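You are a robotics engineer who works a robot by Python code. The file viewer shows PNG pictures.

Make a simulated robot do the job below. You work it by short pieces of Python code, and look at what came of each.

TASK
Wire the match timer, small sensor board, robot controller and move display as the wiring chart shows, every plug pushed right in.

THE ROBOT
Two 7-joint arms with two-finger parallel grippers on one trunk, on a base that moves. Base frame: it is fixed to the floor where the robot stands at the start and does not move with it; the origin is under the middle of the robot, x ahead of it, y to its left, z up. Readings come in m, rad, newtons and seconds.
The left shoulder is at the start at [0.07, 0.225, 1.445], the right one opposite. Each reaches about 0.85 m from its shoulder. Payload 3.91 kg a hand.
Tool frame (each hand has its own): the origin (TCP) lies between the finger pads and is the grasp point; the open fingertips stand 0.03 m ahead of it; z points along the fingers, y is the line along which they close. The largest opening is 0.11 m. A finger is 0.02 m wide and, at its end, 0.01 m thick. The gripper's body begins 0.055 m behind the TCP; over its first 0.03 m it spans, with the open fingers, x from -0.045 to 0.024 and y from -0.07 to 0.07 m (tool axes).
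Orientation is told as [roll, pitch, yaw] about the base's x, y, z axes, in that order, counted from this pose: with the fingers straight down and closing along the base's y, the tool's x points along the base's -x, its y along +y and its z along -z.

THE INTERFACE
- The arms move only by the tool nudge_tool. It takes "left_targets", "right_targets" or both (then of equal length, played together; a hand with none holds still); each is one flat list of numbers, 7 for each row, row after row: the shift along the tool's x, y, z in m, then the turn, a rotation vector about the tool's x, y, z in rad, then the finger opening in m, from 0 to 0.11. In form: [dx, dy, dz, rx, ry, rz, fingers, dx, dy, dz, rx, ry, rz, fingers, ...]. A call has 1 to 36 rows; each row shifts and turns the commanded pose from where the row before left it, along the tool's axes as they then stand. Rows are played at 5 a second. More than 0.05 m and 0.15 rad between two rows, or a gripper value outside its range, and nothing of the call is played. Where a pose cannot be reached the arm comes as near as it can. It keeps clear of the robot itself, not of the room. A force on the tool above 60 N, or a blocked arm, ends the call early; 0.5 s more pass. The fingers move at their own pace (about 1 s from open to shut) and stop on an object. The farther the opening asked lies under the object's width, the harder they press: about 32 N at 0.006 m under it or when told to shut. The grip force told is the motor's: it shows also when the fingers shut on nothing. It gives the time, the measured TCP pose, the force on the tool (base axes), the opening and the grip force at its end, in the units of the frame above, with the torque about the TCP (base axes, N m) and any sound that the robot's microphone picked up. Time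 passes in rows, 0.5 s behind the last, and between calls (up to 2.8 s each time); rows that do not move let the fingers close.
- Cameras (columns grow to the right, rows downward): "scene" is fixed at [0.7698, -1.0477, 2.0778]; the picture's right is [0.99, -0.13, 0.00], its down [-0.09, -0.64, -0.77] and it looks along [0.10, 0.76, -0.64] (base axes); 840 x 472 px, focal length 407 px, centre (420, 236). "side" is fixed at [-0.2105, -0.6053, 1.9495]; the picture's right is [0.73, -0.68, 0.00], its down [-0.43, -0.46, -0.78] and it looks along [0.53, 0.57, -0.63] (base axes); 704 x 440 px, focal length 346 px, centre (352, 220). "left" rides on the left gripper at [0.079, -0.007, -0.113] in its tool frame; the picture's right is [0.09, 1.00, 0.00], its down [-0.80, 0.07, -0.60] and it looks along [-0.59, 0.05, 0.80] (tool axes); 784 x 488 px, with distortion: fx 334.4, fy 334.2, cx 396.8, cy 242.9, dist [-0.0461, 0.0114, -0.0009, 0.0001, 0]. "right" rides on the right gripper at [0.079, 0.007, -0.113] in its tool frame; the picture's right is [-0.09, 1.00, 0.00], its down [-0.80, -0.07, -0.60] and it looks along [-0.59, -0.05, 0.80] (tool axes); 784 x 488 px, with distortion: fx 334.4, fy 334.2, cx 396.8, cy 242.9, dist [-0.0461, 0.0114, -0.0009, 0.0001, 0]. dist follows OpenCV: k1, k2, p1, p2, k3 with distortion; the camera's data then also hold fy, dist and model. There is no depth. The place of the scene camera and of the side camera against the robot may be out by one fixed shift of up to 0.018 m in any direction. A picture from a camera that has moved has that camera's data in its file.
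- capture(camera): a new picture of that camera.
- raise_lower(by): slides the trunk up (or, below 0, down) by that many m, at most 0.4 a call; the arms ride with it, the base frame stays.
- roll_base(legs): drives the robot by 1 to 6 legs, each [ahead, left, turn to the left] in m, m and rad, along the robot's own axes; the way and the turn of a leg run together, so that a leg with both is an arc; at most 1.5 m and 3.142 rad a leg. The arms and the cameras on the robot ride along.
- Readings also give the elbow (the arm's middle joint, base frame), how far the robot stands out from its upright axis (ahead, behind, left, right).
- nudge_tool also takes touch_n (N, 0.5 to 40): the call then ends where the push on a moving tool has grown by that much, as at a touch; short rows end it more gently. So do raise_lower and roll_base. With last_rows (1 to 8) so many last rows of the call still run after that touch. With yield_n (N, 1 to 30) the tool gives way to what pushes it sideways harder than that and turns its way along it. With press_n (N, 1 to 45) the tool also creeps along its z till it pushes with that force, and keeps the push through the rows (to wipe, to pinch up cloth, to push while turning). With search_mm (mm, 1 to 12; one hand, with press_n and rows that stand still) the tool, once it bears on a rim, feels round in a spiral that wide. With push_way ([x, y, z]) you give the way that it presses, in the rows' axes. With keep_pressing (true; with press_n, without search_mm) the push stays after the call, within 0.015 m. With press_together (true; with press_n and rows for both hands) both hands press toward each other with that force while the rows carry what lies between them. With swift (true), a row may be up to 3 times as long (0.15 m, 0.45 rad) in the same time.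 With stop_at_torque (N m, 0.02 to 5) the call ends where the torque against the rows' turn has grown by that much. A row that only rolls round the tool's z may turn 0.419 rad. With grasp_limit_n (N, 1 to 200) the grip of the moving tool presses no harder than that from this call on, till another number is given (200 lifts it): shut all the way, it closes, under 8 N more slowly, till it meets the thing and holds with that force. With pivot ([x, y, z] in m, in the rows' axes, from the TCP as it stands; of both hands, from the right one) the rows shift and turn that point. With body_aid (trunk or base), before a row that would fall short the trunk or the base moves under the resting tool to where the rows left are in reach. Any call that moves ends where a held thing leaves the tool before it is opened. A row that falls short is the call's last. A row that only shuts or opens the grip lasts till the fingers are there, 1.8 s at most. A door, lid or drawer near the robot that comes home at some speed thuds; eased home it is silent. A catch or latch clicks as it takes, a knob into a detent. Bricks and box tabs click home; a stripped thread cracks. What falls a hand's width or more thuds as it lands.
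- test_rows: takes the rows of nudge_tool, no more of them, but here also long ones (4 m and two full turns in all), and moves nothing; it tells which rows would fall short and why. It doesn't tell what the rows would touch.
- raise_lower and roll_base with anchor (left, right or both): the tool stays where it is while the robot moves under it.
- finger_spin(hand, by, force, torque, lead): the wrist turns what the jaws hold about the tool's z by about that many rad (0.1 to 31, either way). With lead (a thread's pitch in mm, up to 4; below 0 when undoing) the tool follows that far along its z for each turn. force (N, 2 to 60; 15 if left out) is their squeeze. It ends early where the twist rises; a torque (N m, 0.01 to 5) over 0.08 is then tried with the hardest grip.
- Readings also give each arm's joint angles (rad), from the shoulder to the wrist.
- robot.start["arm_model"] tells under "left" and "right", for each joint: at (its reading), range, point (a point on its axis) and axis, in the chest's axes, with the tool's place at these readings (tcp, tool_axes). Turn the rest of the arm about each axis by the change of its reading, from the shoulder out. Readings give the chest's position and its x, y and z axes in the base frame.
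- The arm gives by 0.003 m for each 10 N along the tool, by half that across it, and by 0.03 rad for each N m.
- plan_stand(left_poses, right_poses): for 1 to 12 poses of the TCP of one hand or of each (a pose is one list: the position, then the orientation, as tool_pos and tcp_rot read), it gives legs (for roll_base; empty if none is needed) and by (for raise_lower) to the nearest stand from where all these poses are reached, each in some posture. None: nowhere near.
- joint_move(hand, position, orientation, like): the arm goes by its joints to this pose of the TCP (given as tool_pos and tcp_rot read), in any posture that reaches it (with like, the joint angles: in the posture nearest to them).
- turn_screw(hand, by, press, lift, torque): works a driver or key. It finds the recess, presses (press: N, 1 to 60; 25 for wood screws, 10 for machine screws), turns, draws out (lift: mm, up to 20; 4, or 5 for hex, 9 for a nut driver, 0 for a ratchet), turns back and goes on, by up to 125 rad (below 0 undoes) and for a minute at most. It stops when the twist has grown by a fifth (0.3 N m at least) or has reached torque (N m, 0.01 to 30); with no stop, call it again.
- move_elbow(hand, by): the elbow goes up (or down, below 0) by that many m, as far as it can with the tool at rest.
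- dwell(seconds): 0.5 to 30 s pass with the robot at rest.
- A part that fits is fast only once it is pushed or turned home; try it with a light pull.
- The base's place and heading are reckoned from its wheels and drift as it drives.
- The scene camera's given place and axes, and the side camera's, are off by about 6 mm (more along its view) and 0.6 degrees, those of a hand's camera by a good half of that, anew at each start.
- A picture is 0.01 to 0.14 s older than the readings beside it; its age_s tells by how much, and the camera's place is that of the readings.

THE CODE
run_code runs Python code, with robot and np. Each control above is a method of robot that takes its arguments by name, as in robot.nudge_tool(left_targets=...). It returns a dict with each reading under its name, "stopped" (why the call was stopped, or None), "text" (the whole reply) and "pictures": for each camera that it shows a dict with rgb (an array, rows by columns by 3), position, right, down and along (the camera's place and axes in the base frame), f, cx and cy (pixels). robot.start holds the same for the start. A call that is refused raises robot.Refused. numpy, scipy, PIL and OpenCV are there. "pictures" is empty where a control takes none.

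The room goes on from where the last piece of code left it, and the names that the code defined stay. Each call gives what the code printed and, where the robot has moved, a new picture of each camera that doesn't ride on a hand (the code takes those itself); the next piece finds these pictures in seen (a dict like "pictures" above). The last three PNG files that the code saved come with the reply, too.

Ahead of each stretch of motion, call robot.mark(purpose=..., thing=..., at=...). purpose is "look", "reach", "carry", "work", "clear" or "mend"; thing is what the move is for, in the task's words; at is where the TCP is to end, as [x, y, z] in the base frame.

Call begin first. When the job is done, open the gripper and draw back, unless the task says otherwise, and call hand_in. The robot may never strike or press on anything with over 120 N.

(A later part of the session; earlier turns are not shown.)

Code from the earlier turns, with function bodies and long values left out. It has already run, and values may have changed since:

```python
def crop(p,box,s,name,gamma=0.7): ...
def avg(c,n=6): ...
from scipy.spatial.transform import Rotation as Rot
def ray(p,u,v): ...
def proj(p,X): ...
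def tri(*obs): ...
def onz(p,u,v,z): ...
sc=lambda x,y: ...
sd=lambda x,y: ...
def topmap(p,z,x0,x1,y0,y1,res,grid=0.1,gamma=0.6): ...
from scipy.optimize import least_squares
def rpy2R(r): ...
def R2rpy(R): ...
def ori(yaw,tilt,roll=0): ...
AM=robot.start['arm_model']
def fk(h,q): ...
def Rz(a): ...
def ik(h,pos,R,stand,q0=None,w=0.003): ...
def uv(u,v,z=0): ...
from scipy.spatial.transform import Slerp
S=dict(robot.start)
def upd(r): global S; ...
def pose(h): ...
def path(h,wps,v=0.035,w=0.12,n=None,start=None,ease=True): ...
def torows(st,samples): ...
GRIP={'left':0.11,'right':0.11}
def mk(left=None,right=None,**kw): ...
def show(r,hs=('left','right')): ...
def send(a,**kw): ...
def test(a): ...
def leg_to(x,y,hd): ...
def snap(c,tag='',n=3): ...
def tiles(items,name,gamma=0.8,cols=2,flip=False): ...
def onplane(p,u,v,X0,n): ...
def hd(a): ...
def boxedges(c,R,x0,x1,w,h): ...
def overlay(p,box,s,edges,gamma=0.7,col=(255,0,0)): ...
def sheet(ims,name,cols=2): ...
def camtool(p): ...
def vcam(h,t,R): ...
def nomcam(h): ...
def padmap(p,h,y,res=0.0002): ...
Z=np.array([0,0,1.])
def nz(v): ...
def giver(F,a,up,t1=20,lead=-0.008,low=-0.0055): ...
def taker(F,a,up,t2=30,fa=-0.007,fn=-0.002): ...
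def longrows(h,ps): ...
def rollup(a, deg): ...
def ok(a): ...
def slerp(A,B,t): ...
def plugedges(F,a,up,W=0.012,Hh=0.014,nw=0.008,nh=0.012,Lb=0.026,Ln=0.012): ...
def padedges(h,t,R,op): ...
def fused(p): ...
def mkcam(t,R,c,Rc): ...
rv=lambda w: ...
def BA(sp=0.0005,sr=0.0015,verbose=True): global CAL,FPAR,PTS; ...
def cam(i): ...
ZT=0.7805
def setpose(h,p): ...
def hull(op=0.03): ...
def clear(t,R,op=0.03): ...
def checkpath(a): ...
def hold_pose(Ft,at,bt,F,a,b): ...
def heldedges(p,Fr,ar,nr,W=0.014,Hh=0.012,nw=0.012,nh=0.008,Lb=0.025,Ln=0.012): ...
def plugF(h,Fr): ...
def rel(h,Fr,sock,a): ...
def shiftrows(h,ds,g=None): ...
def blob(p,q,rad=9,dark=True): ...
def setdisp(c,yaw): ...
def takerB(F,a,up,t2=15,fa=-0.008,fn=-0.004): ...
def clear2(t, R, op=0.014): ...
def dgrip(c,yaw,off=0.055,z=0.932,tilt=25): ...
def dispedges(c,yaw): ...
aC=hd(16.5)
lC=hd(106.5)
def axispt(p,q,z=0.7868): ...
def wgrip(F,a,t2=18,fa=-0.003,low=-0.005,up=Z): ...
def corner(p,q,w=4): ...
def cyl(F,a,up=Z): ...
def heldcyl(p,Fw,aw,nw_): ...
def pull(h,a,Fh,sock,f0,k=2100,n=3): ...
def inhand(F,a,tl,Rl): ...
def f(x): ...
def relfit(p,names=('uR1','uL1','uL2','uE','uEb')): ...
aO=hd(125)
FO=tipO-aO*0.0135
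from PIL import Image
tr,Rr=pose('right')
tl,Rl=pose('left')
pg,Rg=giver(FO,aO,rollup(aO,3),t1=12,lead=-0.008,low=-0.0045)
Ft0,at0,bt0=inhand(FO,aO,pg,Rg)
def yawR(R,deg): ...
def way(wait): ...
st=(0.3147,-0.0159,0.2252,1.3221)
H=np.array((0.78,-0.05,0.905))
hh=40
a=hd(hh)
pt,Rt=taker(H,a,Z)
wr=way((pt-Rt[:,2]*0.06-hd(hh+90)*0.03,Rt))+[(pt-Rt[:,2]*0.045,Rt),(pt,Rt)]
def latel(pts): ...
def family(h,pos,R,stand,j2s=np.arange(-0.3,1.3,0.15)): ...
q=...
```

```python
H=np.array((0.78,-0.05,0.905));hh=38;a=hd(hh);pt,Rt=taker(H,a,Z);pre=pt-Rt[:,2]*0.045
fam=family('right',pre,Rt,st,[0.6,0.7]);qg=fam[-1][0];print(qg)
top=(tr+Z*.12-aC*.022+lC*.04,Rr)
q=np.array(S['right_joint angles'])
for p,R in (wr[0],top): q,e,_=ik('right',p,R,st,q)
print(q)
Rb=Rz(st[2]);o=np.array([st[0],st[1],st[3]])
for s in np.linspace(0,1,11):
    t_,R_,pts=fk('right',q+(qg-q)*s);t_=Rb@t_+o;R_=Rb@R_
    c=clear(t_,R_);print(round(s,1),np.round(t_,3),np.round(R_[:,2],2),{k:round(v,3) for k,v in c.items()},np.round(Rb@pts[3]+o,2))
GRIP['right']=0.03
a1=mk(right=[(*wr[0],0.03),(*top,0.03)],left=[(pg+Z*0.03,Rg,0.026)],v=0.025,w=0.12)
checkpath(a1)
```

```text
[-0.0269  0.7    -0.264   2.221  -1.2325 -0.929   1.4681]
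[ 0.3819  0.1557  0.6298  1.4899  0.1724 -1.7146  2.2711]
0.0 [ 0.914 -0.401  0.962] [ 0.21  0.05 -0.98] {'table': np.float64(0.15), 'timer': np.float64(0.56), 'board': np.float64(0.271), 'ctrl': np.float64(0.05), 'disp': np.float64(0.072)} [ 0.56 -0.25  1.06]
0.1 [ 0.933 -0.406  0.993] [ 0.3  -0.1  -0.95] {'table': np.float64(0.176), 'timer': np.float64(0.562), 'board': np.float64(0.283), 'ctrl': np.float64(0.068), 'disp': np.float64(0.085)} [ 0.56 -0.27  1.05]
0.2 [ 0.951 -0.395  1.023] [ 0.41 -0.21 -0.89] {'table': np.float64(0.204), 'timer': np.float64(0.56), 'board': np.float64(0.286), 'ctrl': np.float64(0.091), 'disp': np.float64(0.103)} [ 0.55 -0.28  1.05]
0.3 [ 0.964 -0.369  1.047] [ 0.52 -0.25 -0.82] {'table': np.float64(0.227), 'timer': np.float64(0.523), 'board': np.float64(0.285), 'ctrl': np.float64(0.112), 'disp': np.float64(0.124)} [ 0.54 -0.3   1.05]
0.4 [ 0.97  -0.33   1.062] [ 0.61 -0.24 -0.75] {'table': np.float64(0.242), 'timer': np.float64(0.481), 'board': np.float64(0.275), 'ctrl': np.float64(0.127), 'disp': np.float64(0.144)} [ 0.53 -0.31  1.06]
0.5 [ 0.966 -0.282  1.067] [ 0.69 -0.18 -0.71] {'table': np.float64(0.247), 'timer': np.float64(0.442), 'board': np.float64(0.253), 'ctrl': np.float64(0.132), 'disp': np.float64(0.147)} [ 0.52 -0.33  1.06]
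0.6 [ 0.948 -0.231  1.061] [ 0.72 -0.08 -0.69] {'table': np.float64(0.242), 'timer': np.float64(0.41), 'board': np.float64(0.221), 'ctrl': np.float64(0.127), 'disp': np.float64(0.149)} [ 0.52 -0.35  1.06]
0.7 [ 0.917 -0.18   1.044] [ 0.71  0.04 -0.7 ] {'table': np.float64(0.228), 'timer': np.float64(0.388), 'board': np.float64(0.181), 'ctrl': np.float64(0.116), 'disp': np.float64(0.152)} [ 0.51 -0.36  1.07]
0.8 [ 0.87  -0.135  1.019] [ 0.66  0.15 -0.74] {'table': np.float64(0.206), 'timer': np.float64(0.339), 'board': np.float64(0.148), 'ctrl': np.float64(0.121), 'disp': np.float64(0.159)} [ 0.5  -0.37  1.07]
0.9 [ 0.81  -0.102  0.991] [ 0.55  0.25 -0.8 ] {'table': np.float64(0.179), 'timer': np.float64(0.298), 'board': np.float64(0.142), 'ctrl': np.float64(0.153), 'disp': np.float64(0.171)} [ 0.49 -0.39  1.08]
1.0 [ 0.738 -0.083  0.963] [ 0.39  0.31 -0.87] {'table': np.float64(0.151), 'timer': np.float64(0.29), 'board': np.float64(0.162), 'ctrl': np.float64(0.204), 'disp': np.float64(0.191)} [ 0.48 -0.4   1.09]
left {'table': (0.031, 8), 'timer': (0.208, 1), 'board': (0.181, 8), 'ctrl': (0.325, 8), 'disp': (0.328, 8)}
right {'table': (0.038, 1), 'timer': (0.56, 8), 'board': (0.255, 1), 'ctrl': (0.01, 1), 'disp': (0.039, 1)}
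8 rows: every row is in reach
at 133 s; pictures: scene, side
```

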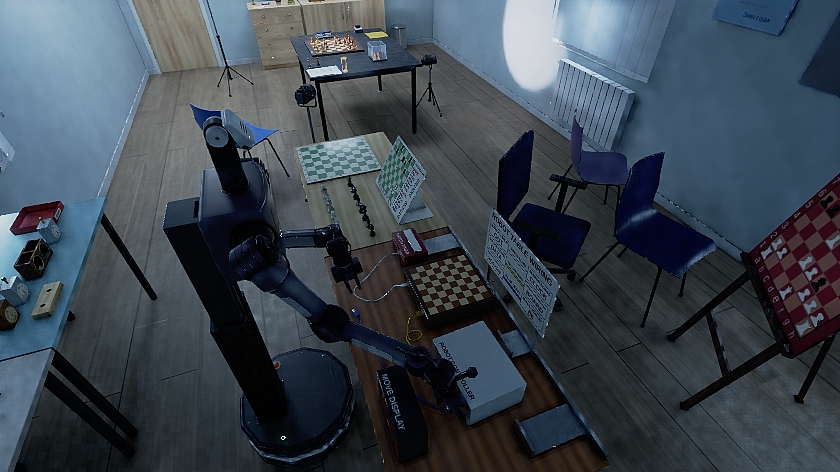

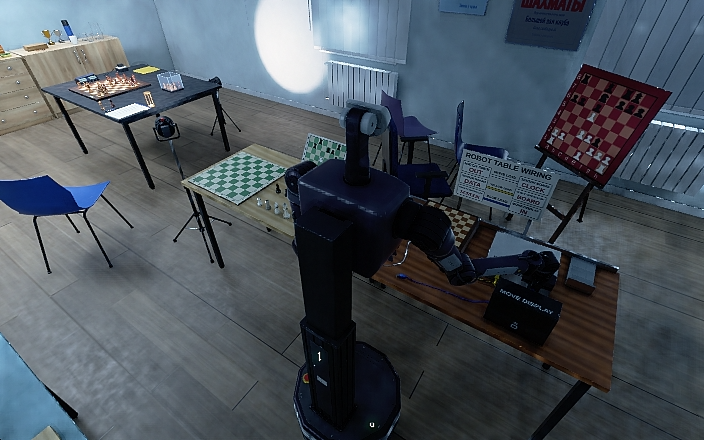

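```python
a1={'left_targets':[0,0,0,0,0,0,0.026]+a1['left_targets'],'right_targets':[0,0,0,0,0,0,0.03]+a1['right_targets']}
robot.mark(purpose='clear',thing='blue plug in the robot controller SCREEN socket',at=[float(x) for x in top[0]])
r=send(a1,touch_n=None) if False else send(a1)
pr=snap('right','above SCREEN after release');pl=snap('left','pregrasp last blue')
crop(pr,(150,60,650,488),2,'a.png',0.6)
c=cam(pl);q_=proj(c,FO[None])[0];print(q_)
x0,y0=int(q_[0])-70,int(q_[1])-60
Image.fromarray(overlay(c,(x0,y0,x0+140,y0+130),7,plugedges(FO,aO,Z,Lb=0.025,Ln=0.0135))).save('b.png')
crop(pl,(x0,y0,x0+140,y0+130),7,'c.png');print(x0,y0)
```

```text
t 136.4 stopped: None
left [0.632  0.0111 0.8427] [  3.15 -11.97 -56.04] F [0.0, 0.7, -0.3] T [0.04, -0.02, -0.01] op 0.0258 0.1 q [-0.017, 0.133, -0.723, 1.765, -0.813, -1.389, 0.36] el [0.3319, 0.2509, 1.0216]
right [ 0.9114 -0.4009  0.9638] [   0.23   12.2  -163.69] F [-0.4, 0.2, -0.4] T [-0.01, 0.02, 0.04] op 0.0299 0.0 q [0.387, 0.166, 0.625, 1.492, 0.227, -1.737, 2.217] el [0.5653, -0.2465, 1.059]
  > left joints allow a turn about the tool's z of: [5.236, -3.84]
  > right joints allow a turn about the tool's z of: [1.745, -2.443]
pic 73 right above SCREEN after release
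pic 74 left pregrasp last blue
[395.4474 168.0809]
325 108
at 136 s; pictures: scene, side, a.png, b.png, c.png
```

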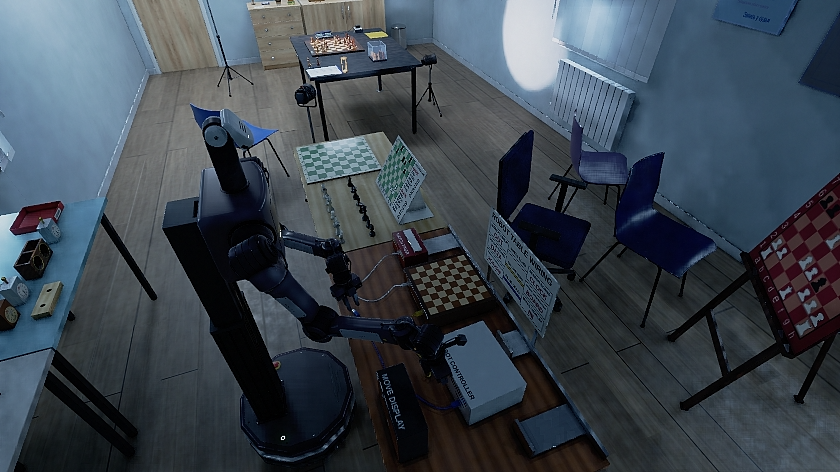

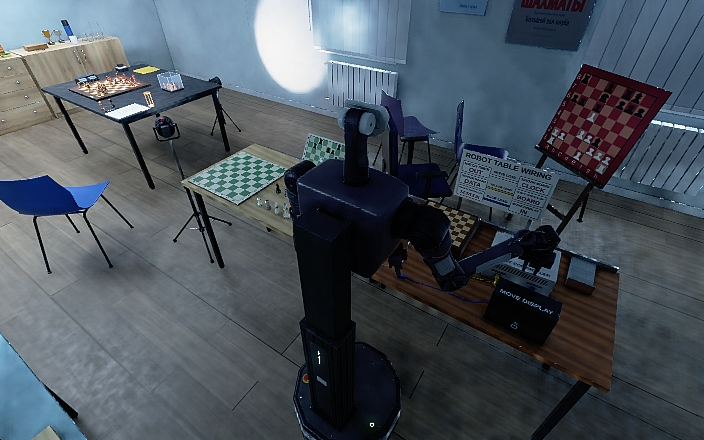

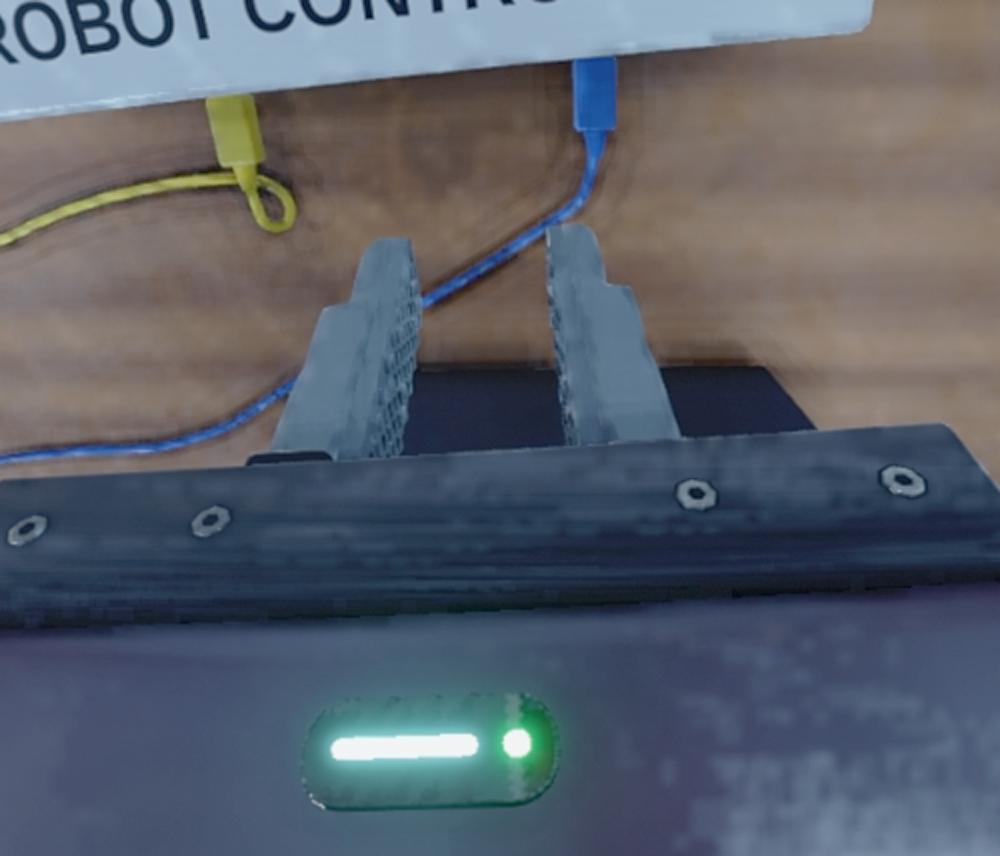

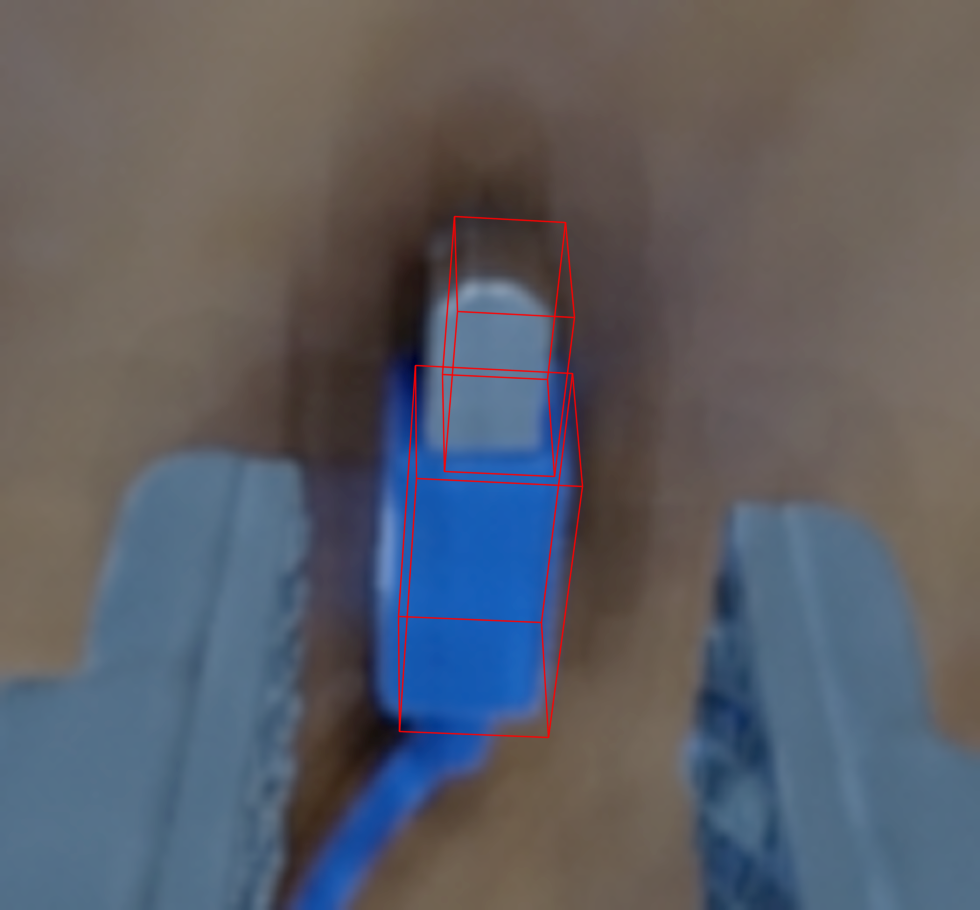

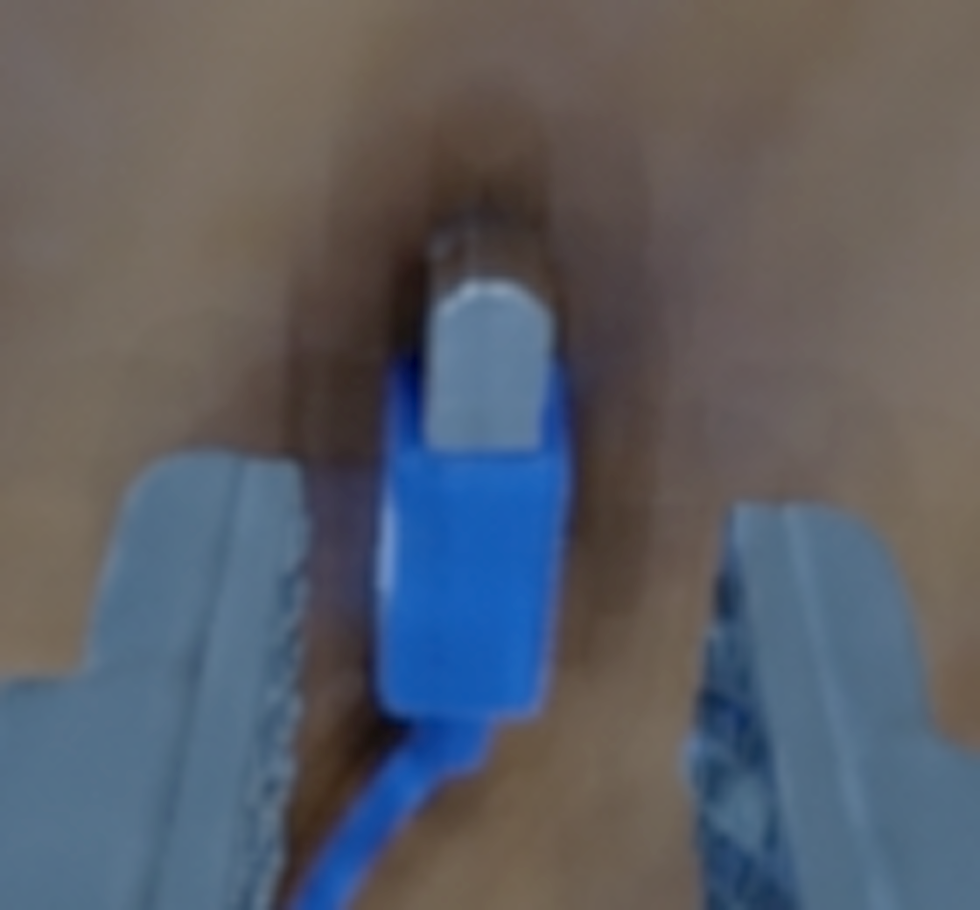

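```python
def P_(x,y,z): return onz(c,x0+x/7-0.5,y0+y/7-0.5,z)
f_=P_(481,453,ZT+0.014);b_=P_(459,717,ZT+0.014);n_=P_(491,283,ZT+0.013)
print(f_,b_,n_,np.linalg.norm(f_-b_),np.linalg.norm((n_-f_)[:2]),np.degrees(np.arctan2(*(f_-b_)[[1,0]])),np.degrees(np.arctan2(*(n_-b_)[[1,0]])))
aO=nz((n_-b_)*[1,1,0]);FO=np.r_[f_[:2],ZT+0.007]
Image.fromarray(overlay(c,(x0,y0,x0+140,y0+130),7,plugedges(FO,aO,Z,Lb=0.025,Ln=0.0135))).save('b.png')
pg,Rg=giver(FO,aO,rollup(aO,3),t1=12,lead=-0.008,low=-0.0045);print(pg,pose('left')[0])
def R2rpy(R):
    R0=rpy2R([0,0,0]);return [float(x) for x in Rot.from_matrix(R@R0.T).as_euler('xyz')]
assert np.abs(rpy2R(R2rpy(Rt))-Rt).max()<1e-6
robot.mark(purpose='reach',thing='free blue plug, to take it over from the left hand',at=[float(x) for x in pre])
r=upd(robot.joint_move(hand='right',position=[float(x) for x in pre],orientation=R2rpy(Rt),like=[float(x) for x in qg]));show(r,['right','left'])
```

```text
[0.6369 0.0062 0.7945] [ 0.6517 -0.0147  0.7945] [0.629  0.0168 0.7935] 0.025586469687248526 0.013255798063192326 125.48286451993005 125.78646014086887
[0.631  0.0118 0.8144] [0.632  0.0111 0.8427]
t 138.9 stopped: None
right [ 0.7376 -0.0832  0.9627] [ -0.17 -29.97  37.99] F [-0.1, 0.5, -0.3] T [-0.01, 0.0, -0.02] op 0.0299 0.0 q [-0.023, 0.709, -0.258, 2.231, -1.248, -0.925, 1.487] el [0.4825, -0.3976, 1.0906]
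left [0.6326 0.01   0.8425] [  3.04 -11.8  -55.63] F [-0.1, 0.2, 0.2] T [-0.04, 0.01, 0.0] op 0.0258 0.0 q [-0.017, 0.126, -0.719, 1.761, -0.812, -1.396, 0.36] el [0.3317, 0.2476, 1.0221]
at 139 s; pictures: scene, side, b.png
```

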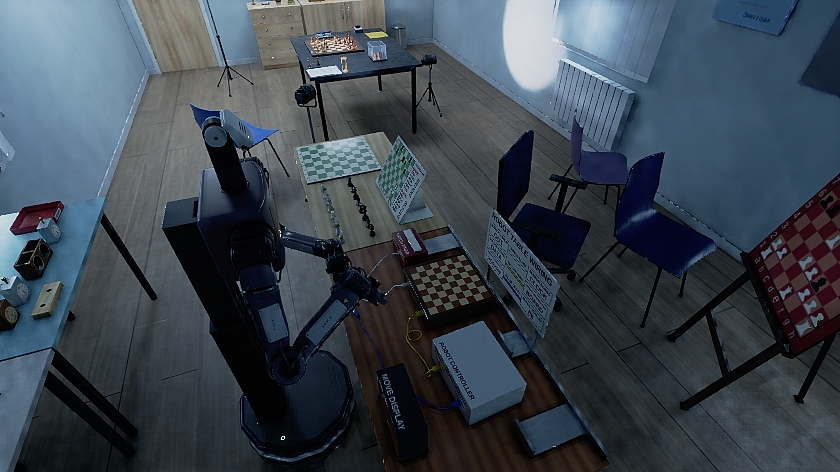

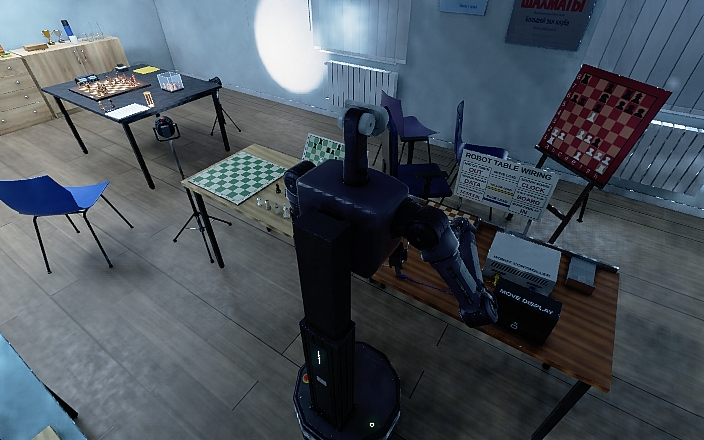

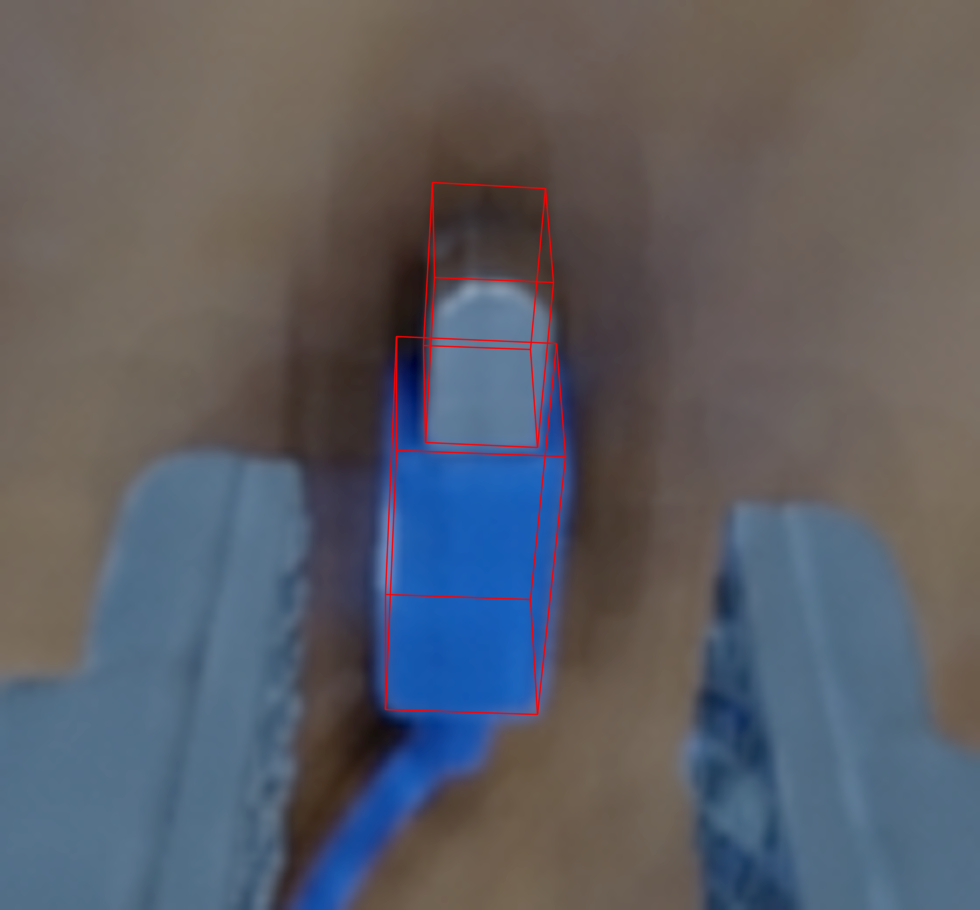

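```python
Ft0,at0,bt0=inhand(FO,aO,pg,Rg)
ph,Rh=hold_pose(Ft0,at0,bt0,H,hd(hh),hd(hh+90))
print(robot.test_rows(left_targets=longrows('left',[(pg,Rg),(pg+Z*0.05,Rg),(ph,Rh)]))['text'][:300])
robot.mark(purpose='reach',thing='free blue plug',at=[float(x) for x in pg])
r=send(mk(left=[(pg,Rg,0.026)],v=0.008),touch_n=4)
print(pose('left')[0]-pg)
if r['stopped'] is None and np.linalg.norm(pose('left')[0]-pg)<0.0025:
    r=send({'left_targets':[0,0,0,0,0,0,0.0]})
    tl,Rl=pose('left');Ft,at,bt=inhand(FO,aO,tl,Rl);print(Ft,at,bt)
    pl=snap('left','gripped last blue');c=cam(pl);q_=proj(c,FO[None])[0]
    x0,y0=int(q_[0])-70,int(q_[1])-60
    Image.fromarray(overlay(c,(x0,y0,x0+140,y0+130),7,heldedges(pl,Ft,at,bt,W=0.012,Hh=0.014,nw=0.008,nh=0.012,Ln=0.0135))).save('b.png')
```

```text
raw [-0.0022 -0.      0.028 ]
every row is in reach
t 140.5 stopped: None
left [0.6313 0.012  0.8155] [  3.09 -11.97 -55.12] F [-0.3, -0.4, 0.0] T [0.01, -0.02, -0.04] op 0.0258 0.1 q [0.04, 0.19, -0.815, 1.695, -0.723, -1.3, 0.379] el [0.3433, 0.2687, 1.026]
  > left joints allow a turn about the tool's z of: [5.236, -3.142]
[0.0003 0.0002 0.0011]
t 141.2 stopped: None
left [0.6322 0.0111 0.8139] [  3.15 -12.26 -54.66] F [-0.3, -0.4, -0.3] T [0.02, 0.0, 0.0] op 0.012 32.5 q [0.042, 0.197, -0.822, 1.696, -0.71, -1.29, 0.382] el [0.3411, 0.2689, 1.0261]
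  > left joints allow a turn about the tool's z of: [5.236, -3.142]
raw [-0.001  -0.0005  0.0272]
[-0.001   0.      0.0272] [ 0.9772  0.     -0.2125] [-0.2125  0.     -0.9772]
pic 75 left gripped last blue
at 141 s; pictures: scene, side, b.png
```

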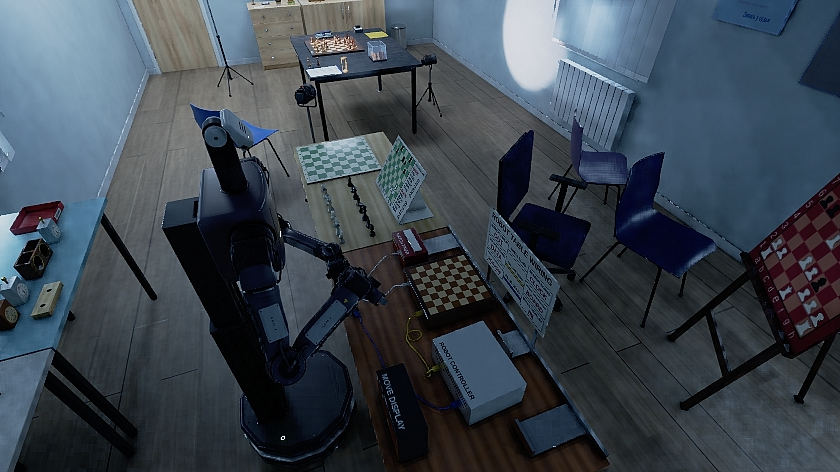

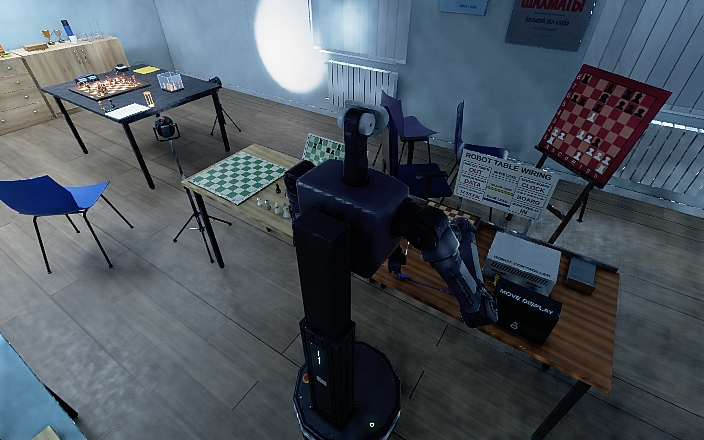

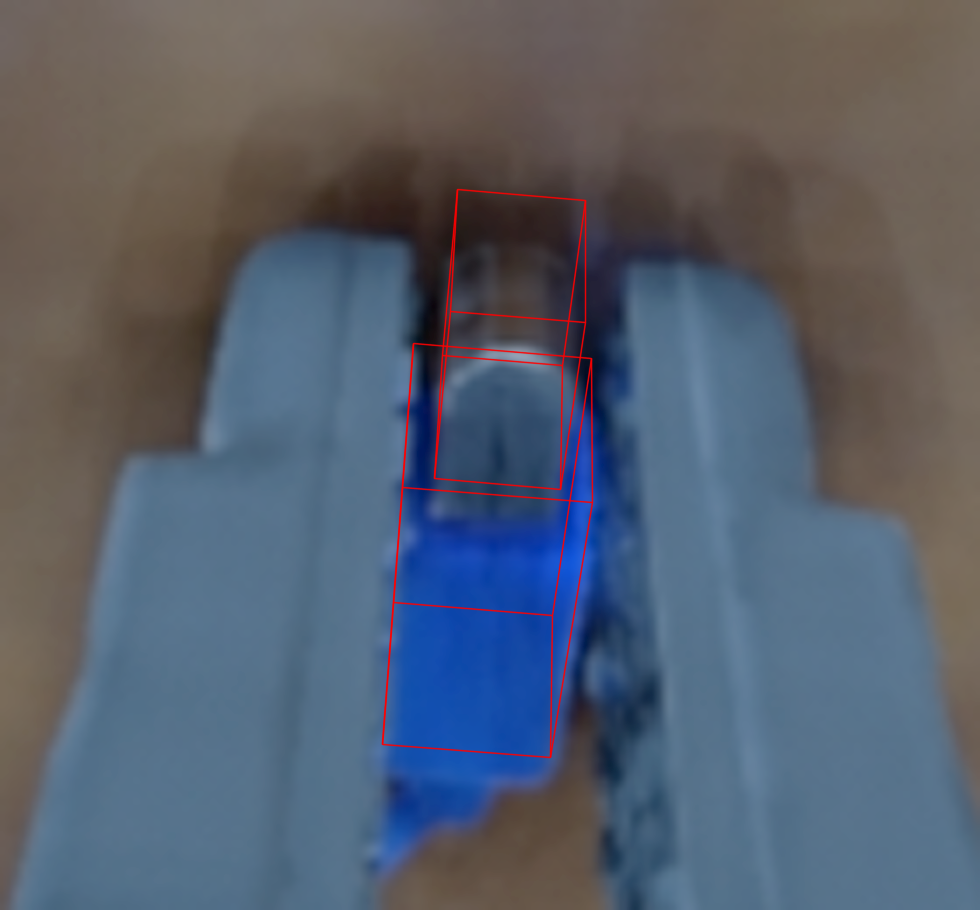

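```python
Ft=Ft-at*0.002
tl,Rl=pose('left')
ph,Rh=hold_pose(Ft,at,bt,H,hd(hh),hd(hh+90))
mid=Slerp([0,1],Rot.from_matrix([Rl,Rh]))
wl=[(tl+Z*0.035+hd(-40)*0.005,mid(0.06).as_matrix(),0),(tl*0.45+ph*0.55+Z*0.03,mid(0.6).as_matrix(),0),(ph,Rh,0)]
a2=mk(left=wl,v=0.03,w=0.13)
checkpath(a2)
# distance between the two hands' envelopes along the way
from scipy.spatial import cKDTree
def hw(t,R,op):
    Hh=hull(op);return Hh[:,:3]@R.T+t,Hh[:,3]
def gap(A,B): return (np.linalg.norm(A[0][:,None]-B[0][None],axis=2)-A[1][:,None]-B[1][None]).min()
p,R=pose('left');B=hw(*pose('right'),0.03)
for r_ in np.array(a2['left_targets']).reshape(-1,7):
    p=p+R@r_[:3];R=R@rv(r_[3:6]);print(np.round(p,3),round(gap(hw(p,R,0.012),B),3),end=' | ')
```

```text
left {'table': (0.014, 1), 'timer': (0.093, 18), 'board': (0.059, 18), 'ctrl': (0.218, 18), 'disp': (0.286, 18)}
18 rows: every row is in reach
[0.633 0.01  0.828] 0.059 | [0.636 0.008 0.849] 0.059 | [0.641 0.006 0.859] 0.059 | [0.647 0.004 0.867] 0.058 | [0.655 0.002 0.873] 0.057 | [0.664 0.    0.879] 0.053 | [ 0.673 -0.001  0.883] 0.051 | [ 0.682 -0.003  0.887] 0.049 | [ 0.692 -0.005  0.89 ] 0.046 | [ 0.702 -0.007  0.892] 0.044 | [ 0.711 -0.009  0.895] 0.043 | [ 0.72  -0.011  0.897] 0.039 | [ 0.729 -0.013  0.899] 0.036 | [ 0.739 -0.016  0.901] 0.032 | [ 0.749 -0.018  0.903] 0.03 | [ 0.758 -0.021  0.904] 0.03 | [ 0.767 -0.023  0.905] 0.031 | [ 0.771 -0.024  0.905] 0.033 |
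at 141 s; pictures: scene, side
```

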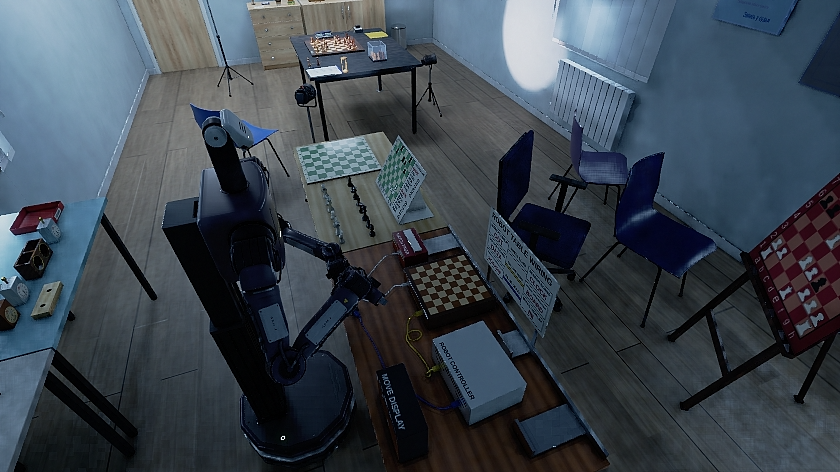

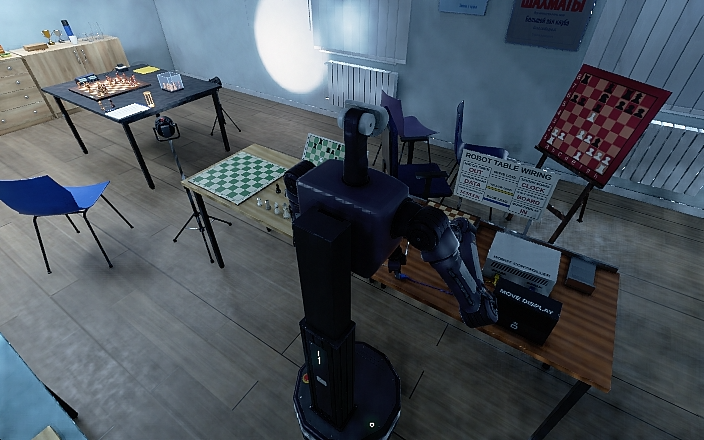

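```python
robot.mark(purpose='carry',thing='free blue plug, rolled flat for the right hand',at=[float(x) for x in ph])
r=send(a2)
tl,Rl=pose('left');Fw=tl+Rl@Ft;aw=Rl@at;print(Fw,aw,Rl@bt)
pr=snap('right','pass last blue');pl=snap('left','pass last blue')
c=cam(pr);q_=proj(c,Fw[None])[0];x0,y0=int(q_[0])-70,int(q_[1])-60;print(x0,y0)
nw_=np.cross(aw,Rl@bt);print(nw_)
Image.fromarray(overlay(c,(x0,y0,x0+140,y0+130),7,plugedges(Fw,aw,nw_,0.014,0.012,0.012,0.008,0.025,0.0135))).save('b.png')
crop(pr,(0,0,784,488),1.5,'a.png',0.6)
cl=cam(pl);q_=proj(cl,Fw[None])[0];x1,y1=int(q_[0])-70,int(q_[1])-60
Image.fromarray(overlay(cl,(x1,y1,x1+140,y1+130),7,plugedges(Fw,aw,nw_,0.014,0.012,0.012,0.008,0.025,0.0135))).save('c.png')
```

```text
t 145.4 stopped: None
left [ 0.7679 -0.0222  0.9059] [  89.67   -0.23 -154.58] F [0.3, 0.0, -0.8] T [0.0, 0.0, 0.03] op 0.012 32.3 q [0.712, 0.421, -1.691, 1.272, 0.332, 0.555, -0.702] el [0.4802, 0.3634, 1.1089]
  > left joints allow a turn about the tool's z of: [2.967, -4.887]
[ 0.7771 -0.0484  0.9058] [ 0.7914  0.6113 -0.0027] [-0.6113  0.7914  0.0065]
pic 76 right pass last blue
pic 77 left pass last blue
330 121
[ 0.0061 -0.0035  1.    ]
at 145 s; pictures: scene, side, b.png, a.png, c.png
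```

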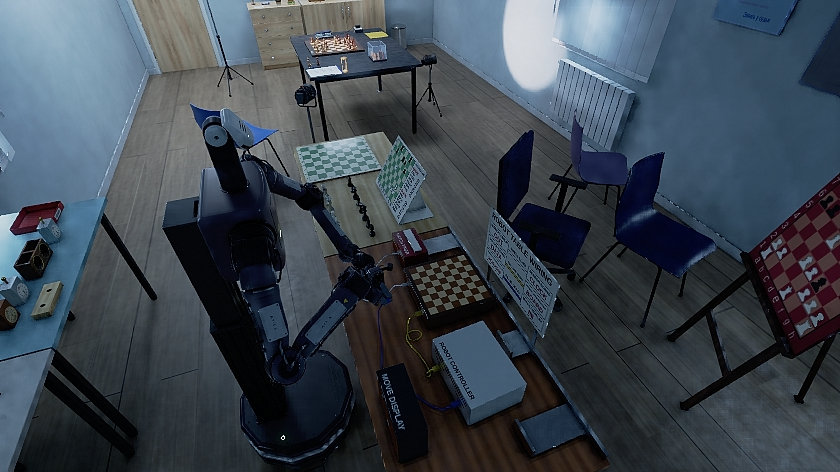

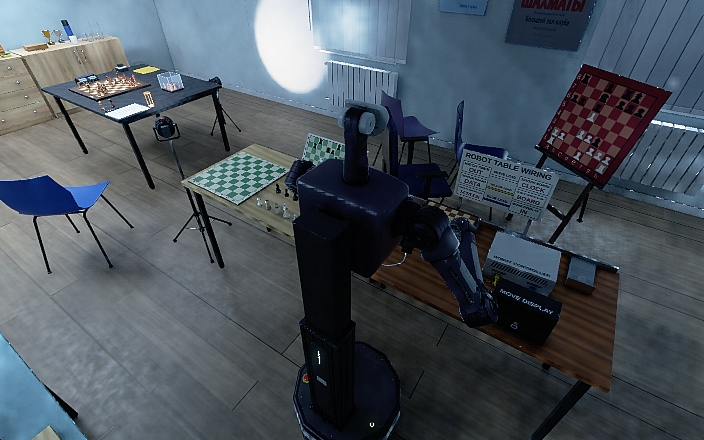

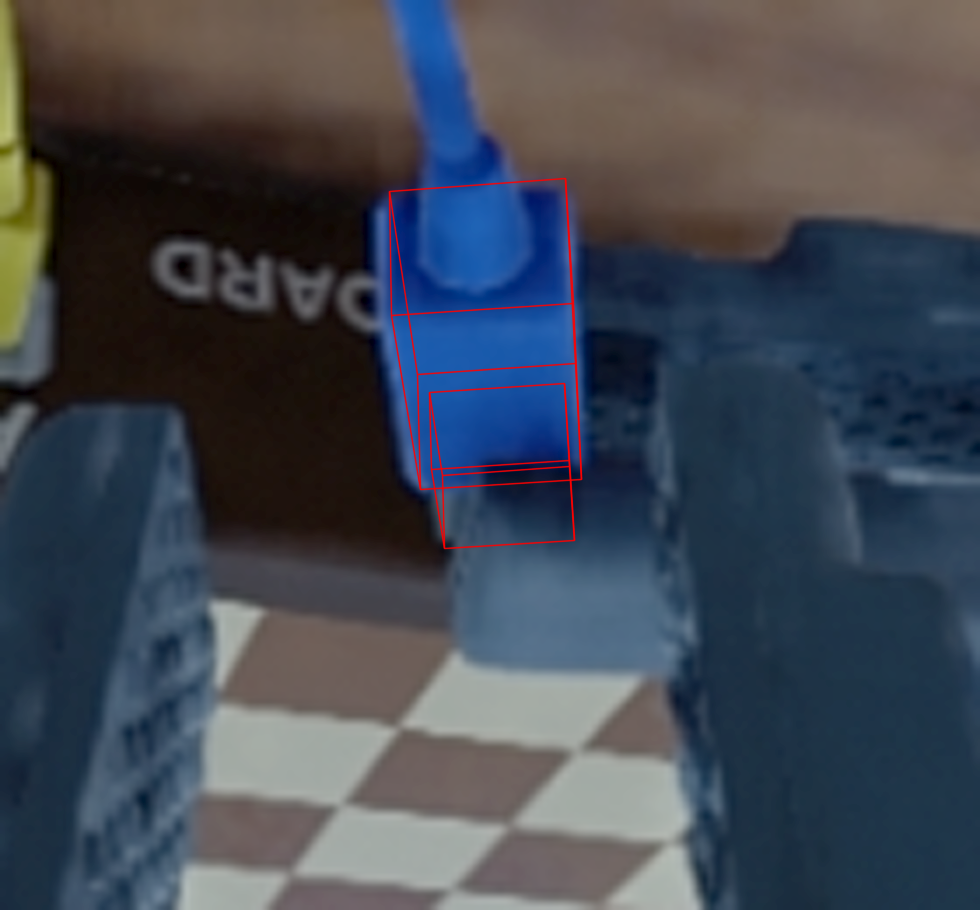

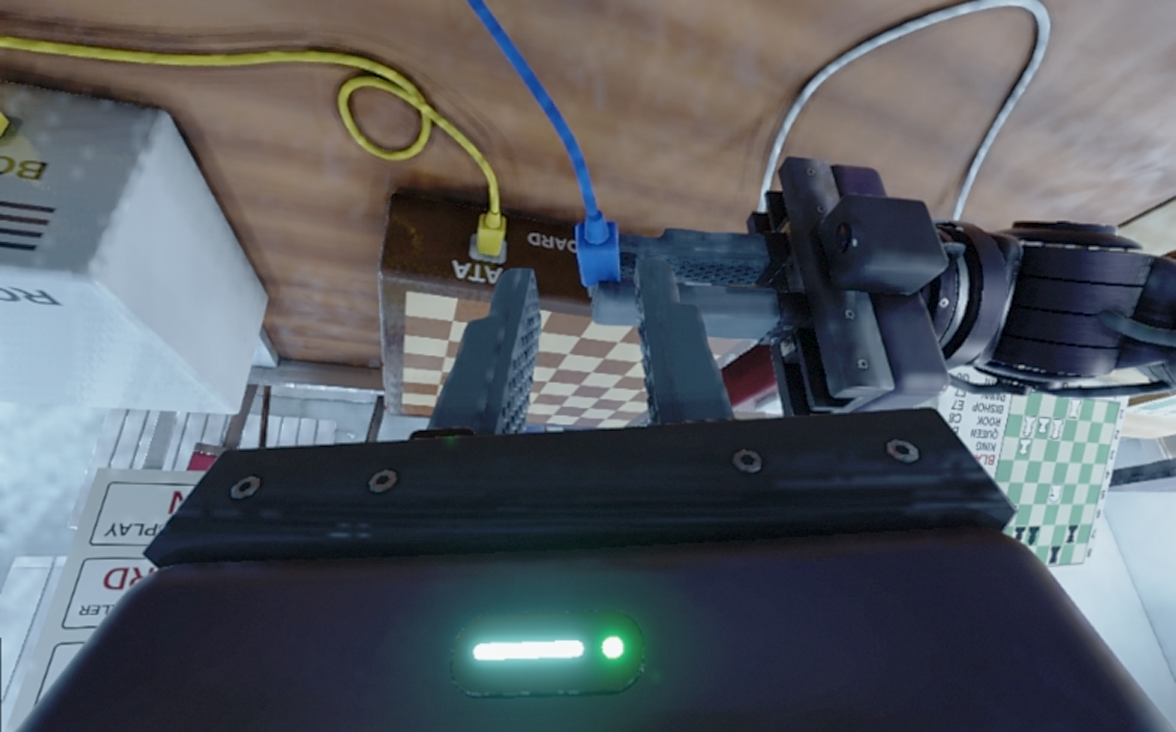

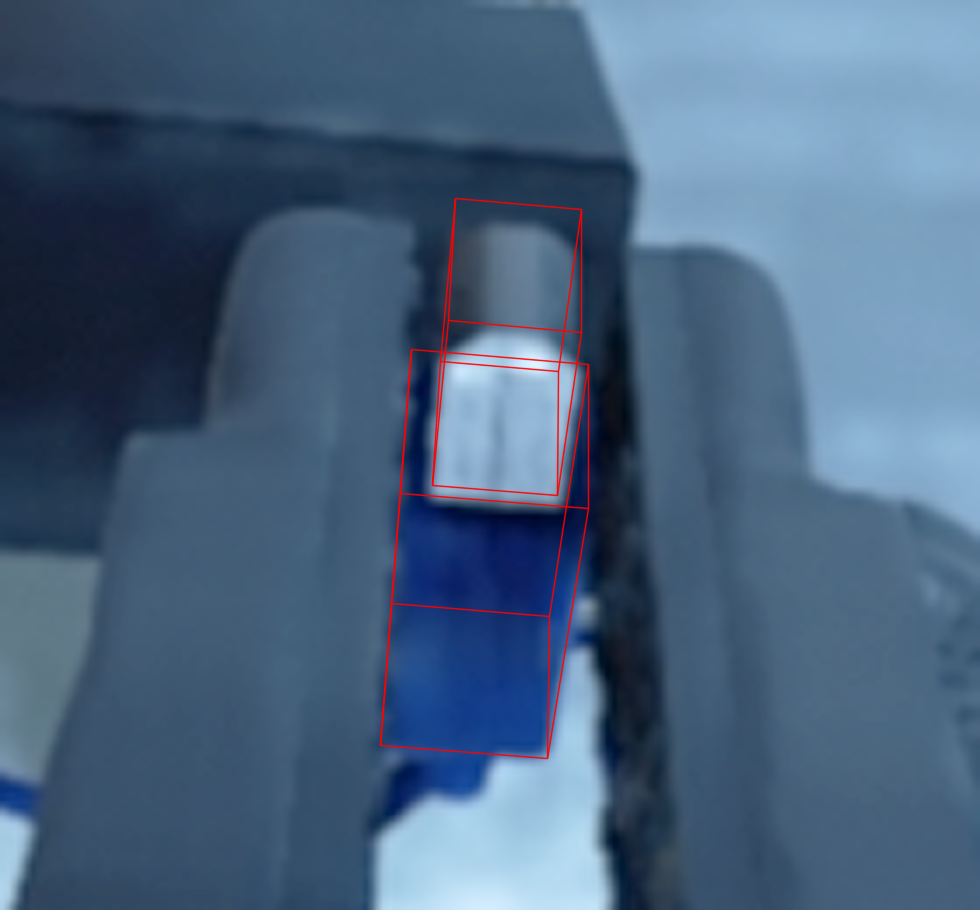

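```python
tr,Rr=pose('right')
Fw2=Fw-Rr[:,1]*0.0004-aw*0.0002
pt,Rt=taker(Fw2,aw,nz(nw_))
robot.mark(purpose='reach',thing='free blue plug held by the left hand',at=[float(x) for x in pt])
a3=mk(right=[(pt-Rt[:,2]*0.02,Rt,0.030),(pt,Rt,0.030)],v=0.01);print(ok(a3))
r=send(a3,touch_n=4)
print(pose('right')[0]-pt)
pr=snap('right','take last blue')
c=cam(pr);q_=proj(c,Fw2[None])[0];x0,y0=int(q_[0])-70,int(q_[1])-70;print(x0,y0)
Image.fromarray(overlay(c,(x0,y0,x0+140,y0+130),7,plugedges(Fw2,aw,nw_,0.014,0.012,0.012,0.008,0.025,0.0135))).save('b.png')
```

```text
every row is in reach
t 148.0 stopped: None
right [ 0.754  -0.0667  0.9249] [  0.8  -29.79  37.36] F [0.3, 0.4, 0.0] T [0.01, 0.01, 0.07] op 0.0299 0.1 q [-0.037, 0.677, -0.347, 2.096, -0.981, -0.927, 1.237] el [0.4777, -0.3925, 1.0846]
  > right joints allow a turn about the tool's z of: [2.618, -4.712]
[0.0009 0.001  0.0001]
pic 78 right take last blue
324 151
at 148 s; pictures: scene, side, b.png
```

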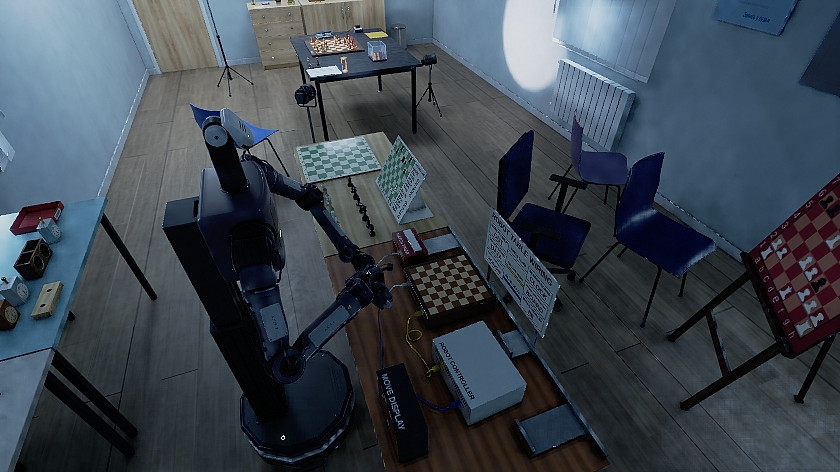

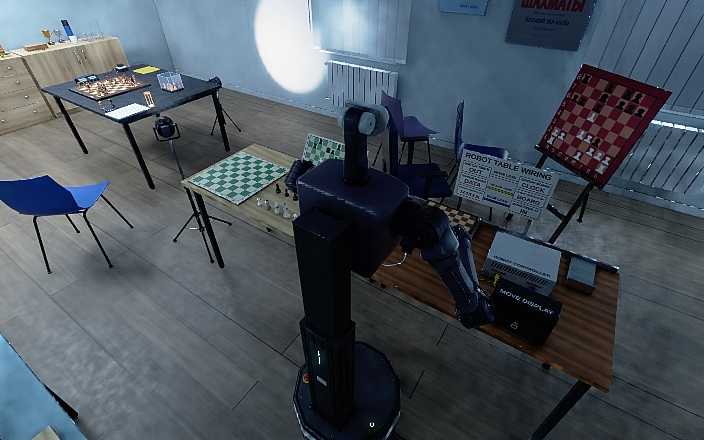

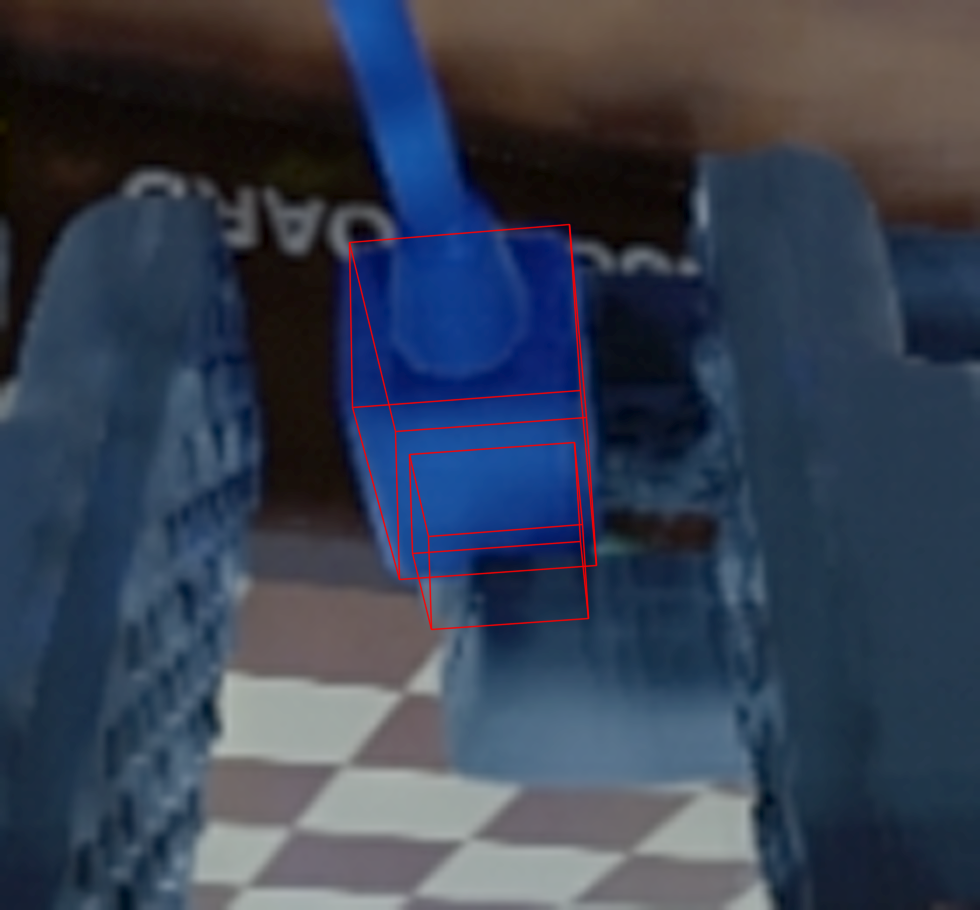

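```python
r=send({'right_targets':[0,0,0,0,0,0,0.0]})
assert 0.012<r['right_opening']<0.0155
tl,Rl=pose('left');tr,Rr=pose('right')
robot.mark(purpose='clear',thing='blue plug, now in the right hand',at=[float(x) for x in tl])
r=send({'left_targets':[0,0,0,0,0,0,0.028]})
Fr=Rr.T@(Fw2-tr);print(Fr);Fr[1]=0
ar=Rr.T@aw;print(ar);ar[1]=0;ar=nz(ar);nr=np.cross(ar,[0,1,0]);nr*=np.sign(nr@(Rr.T@Z));print(Fr,ar,nr)
pr=snap('right','holding last blue');pl=snap('left','sees last blue in right')
c=cam(pr);tr,Rr=fused(pr);Fw3=tr+Rr@Fr;q_=proj(c,Fw3[None])[0];x0,y0=int(q_[0])-70,int(q_[1])-70;print(x0,y0)
Image.fromarray(overlay(c,(x0,y0,x0+140,y0+130),7,heldedges(pr,Fr,ar,nr,Ln=0.0135))).save('b.png')
cl=cam(pl);q_=proj(cl,Fw3[None])[0];x1,y1=int(q_[0])-70,int(q_[1])-60
Image.fromarray(overlay(cl,(x1,y1,x1+140,y1+130),7,heldedges(pr,Fr,ar,nr,Ln=0.0135))).save('c.png')
```

```text
t 148.7 stopped: None
right [ 0.754  -0.0668  0.9252] [  0.4  -30.08  37.64] F [0.2, 0.8, -0.1] T [-0.02, 0.01, 0.0] op 0.0137 32.0 q [-0.042, 0.682, -0.351, 2.101, -0.96, -0.93, 1.223] el [0.4755, -0.3947, 1.0856]
  > right joints allow a turn about the tool's z of: [2.618, -4.712]
t 149.5 stopped: None
left [ 0.7673 -0.0231  0.9058] [  89.67   -0.11 -154.47] F [0.0, 0.1, 0.1] T [0.02, 0.02, -0.01] op 0.0277 0.1 q [0.71, 0.422, -1.693, 1.278, 0.332, 0.553, -0.703] el [0.4802, 0.3634, 1.1089]
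  > left joints allow a turn about the tool's z of: [2.967, -4.887]
[-0.0156 -0.0002  0.0315]
[-0.864  -0.0028  0.5035]
[-0.0156  0.      0.0315] [-0.864   0.      0.5035] [-0.5035  0.     -0.864 ]
pic 79 right holding last blue
pic 80 left sees last blue in right
323 149
at 150 s; pictures: scene, side, b.png, c.png
```

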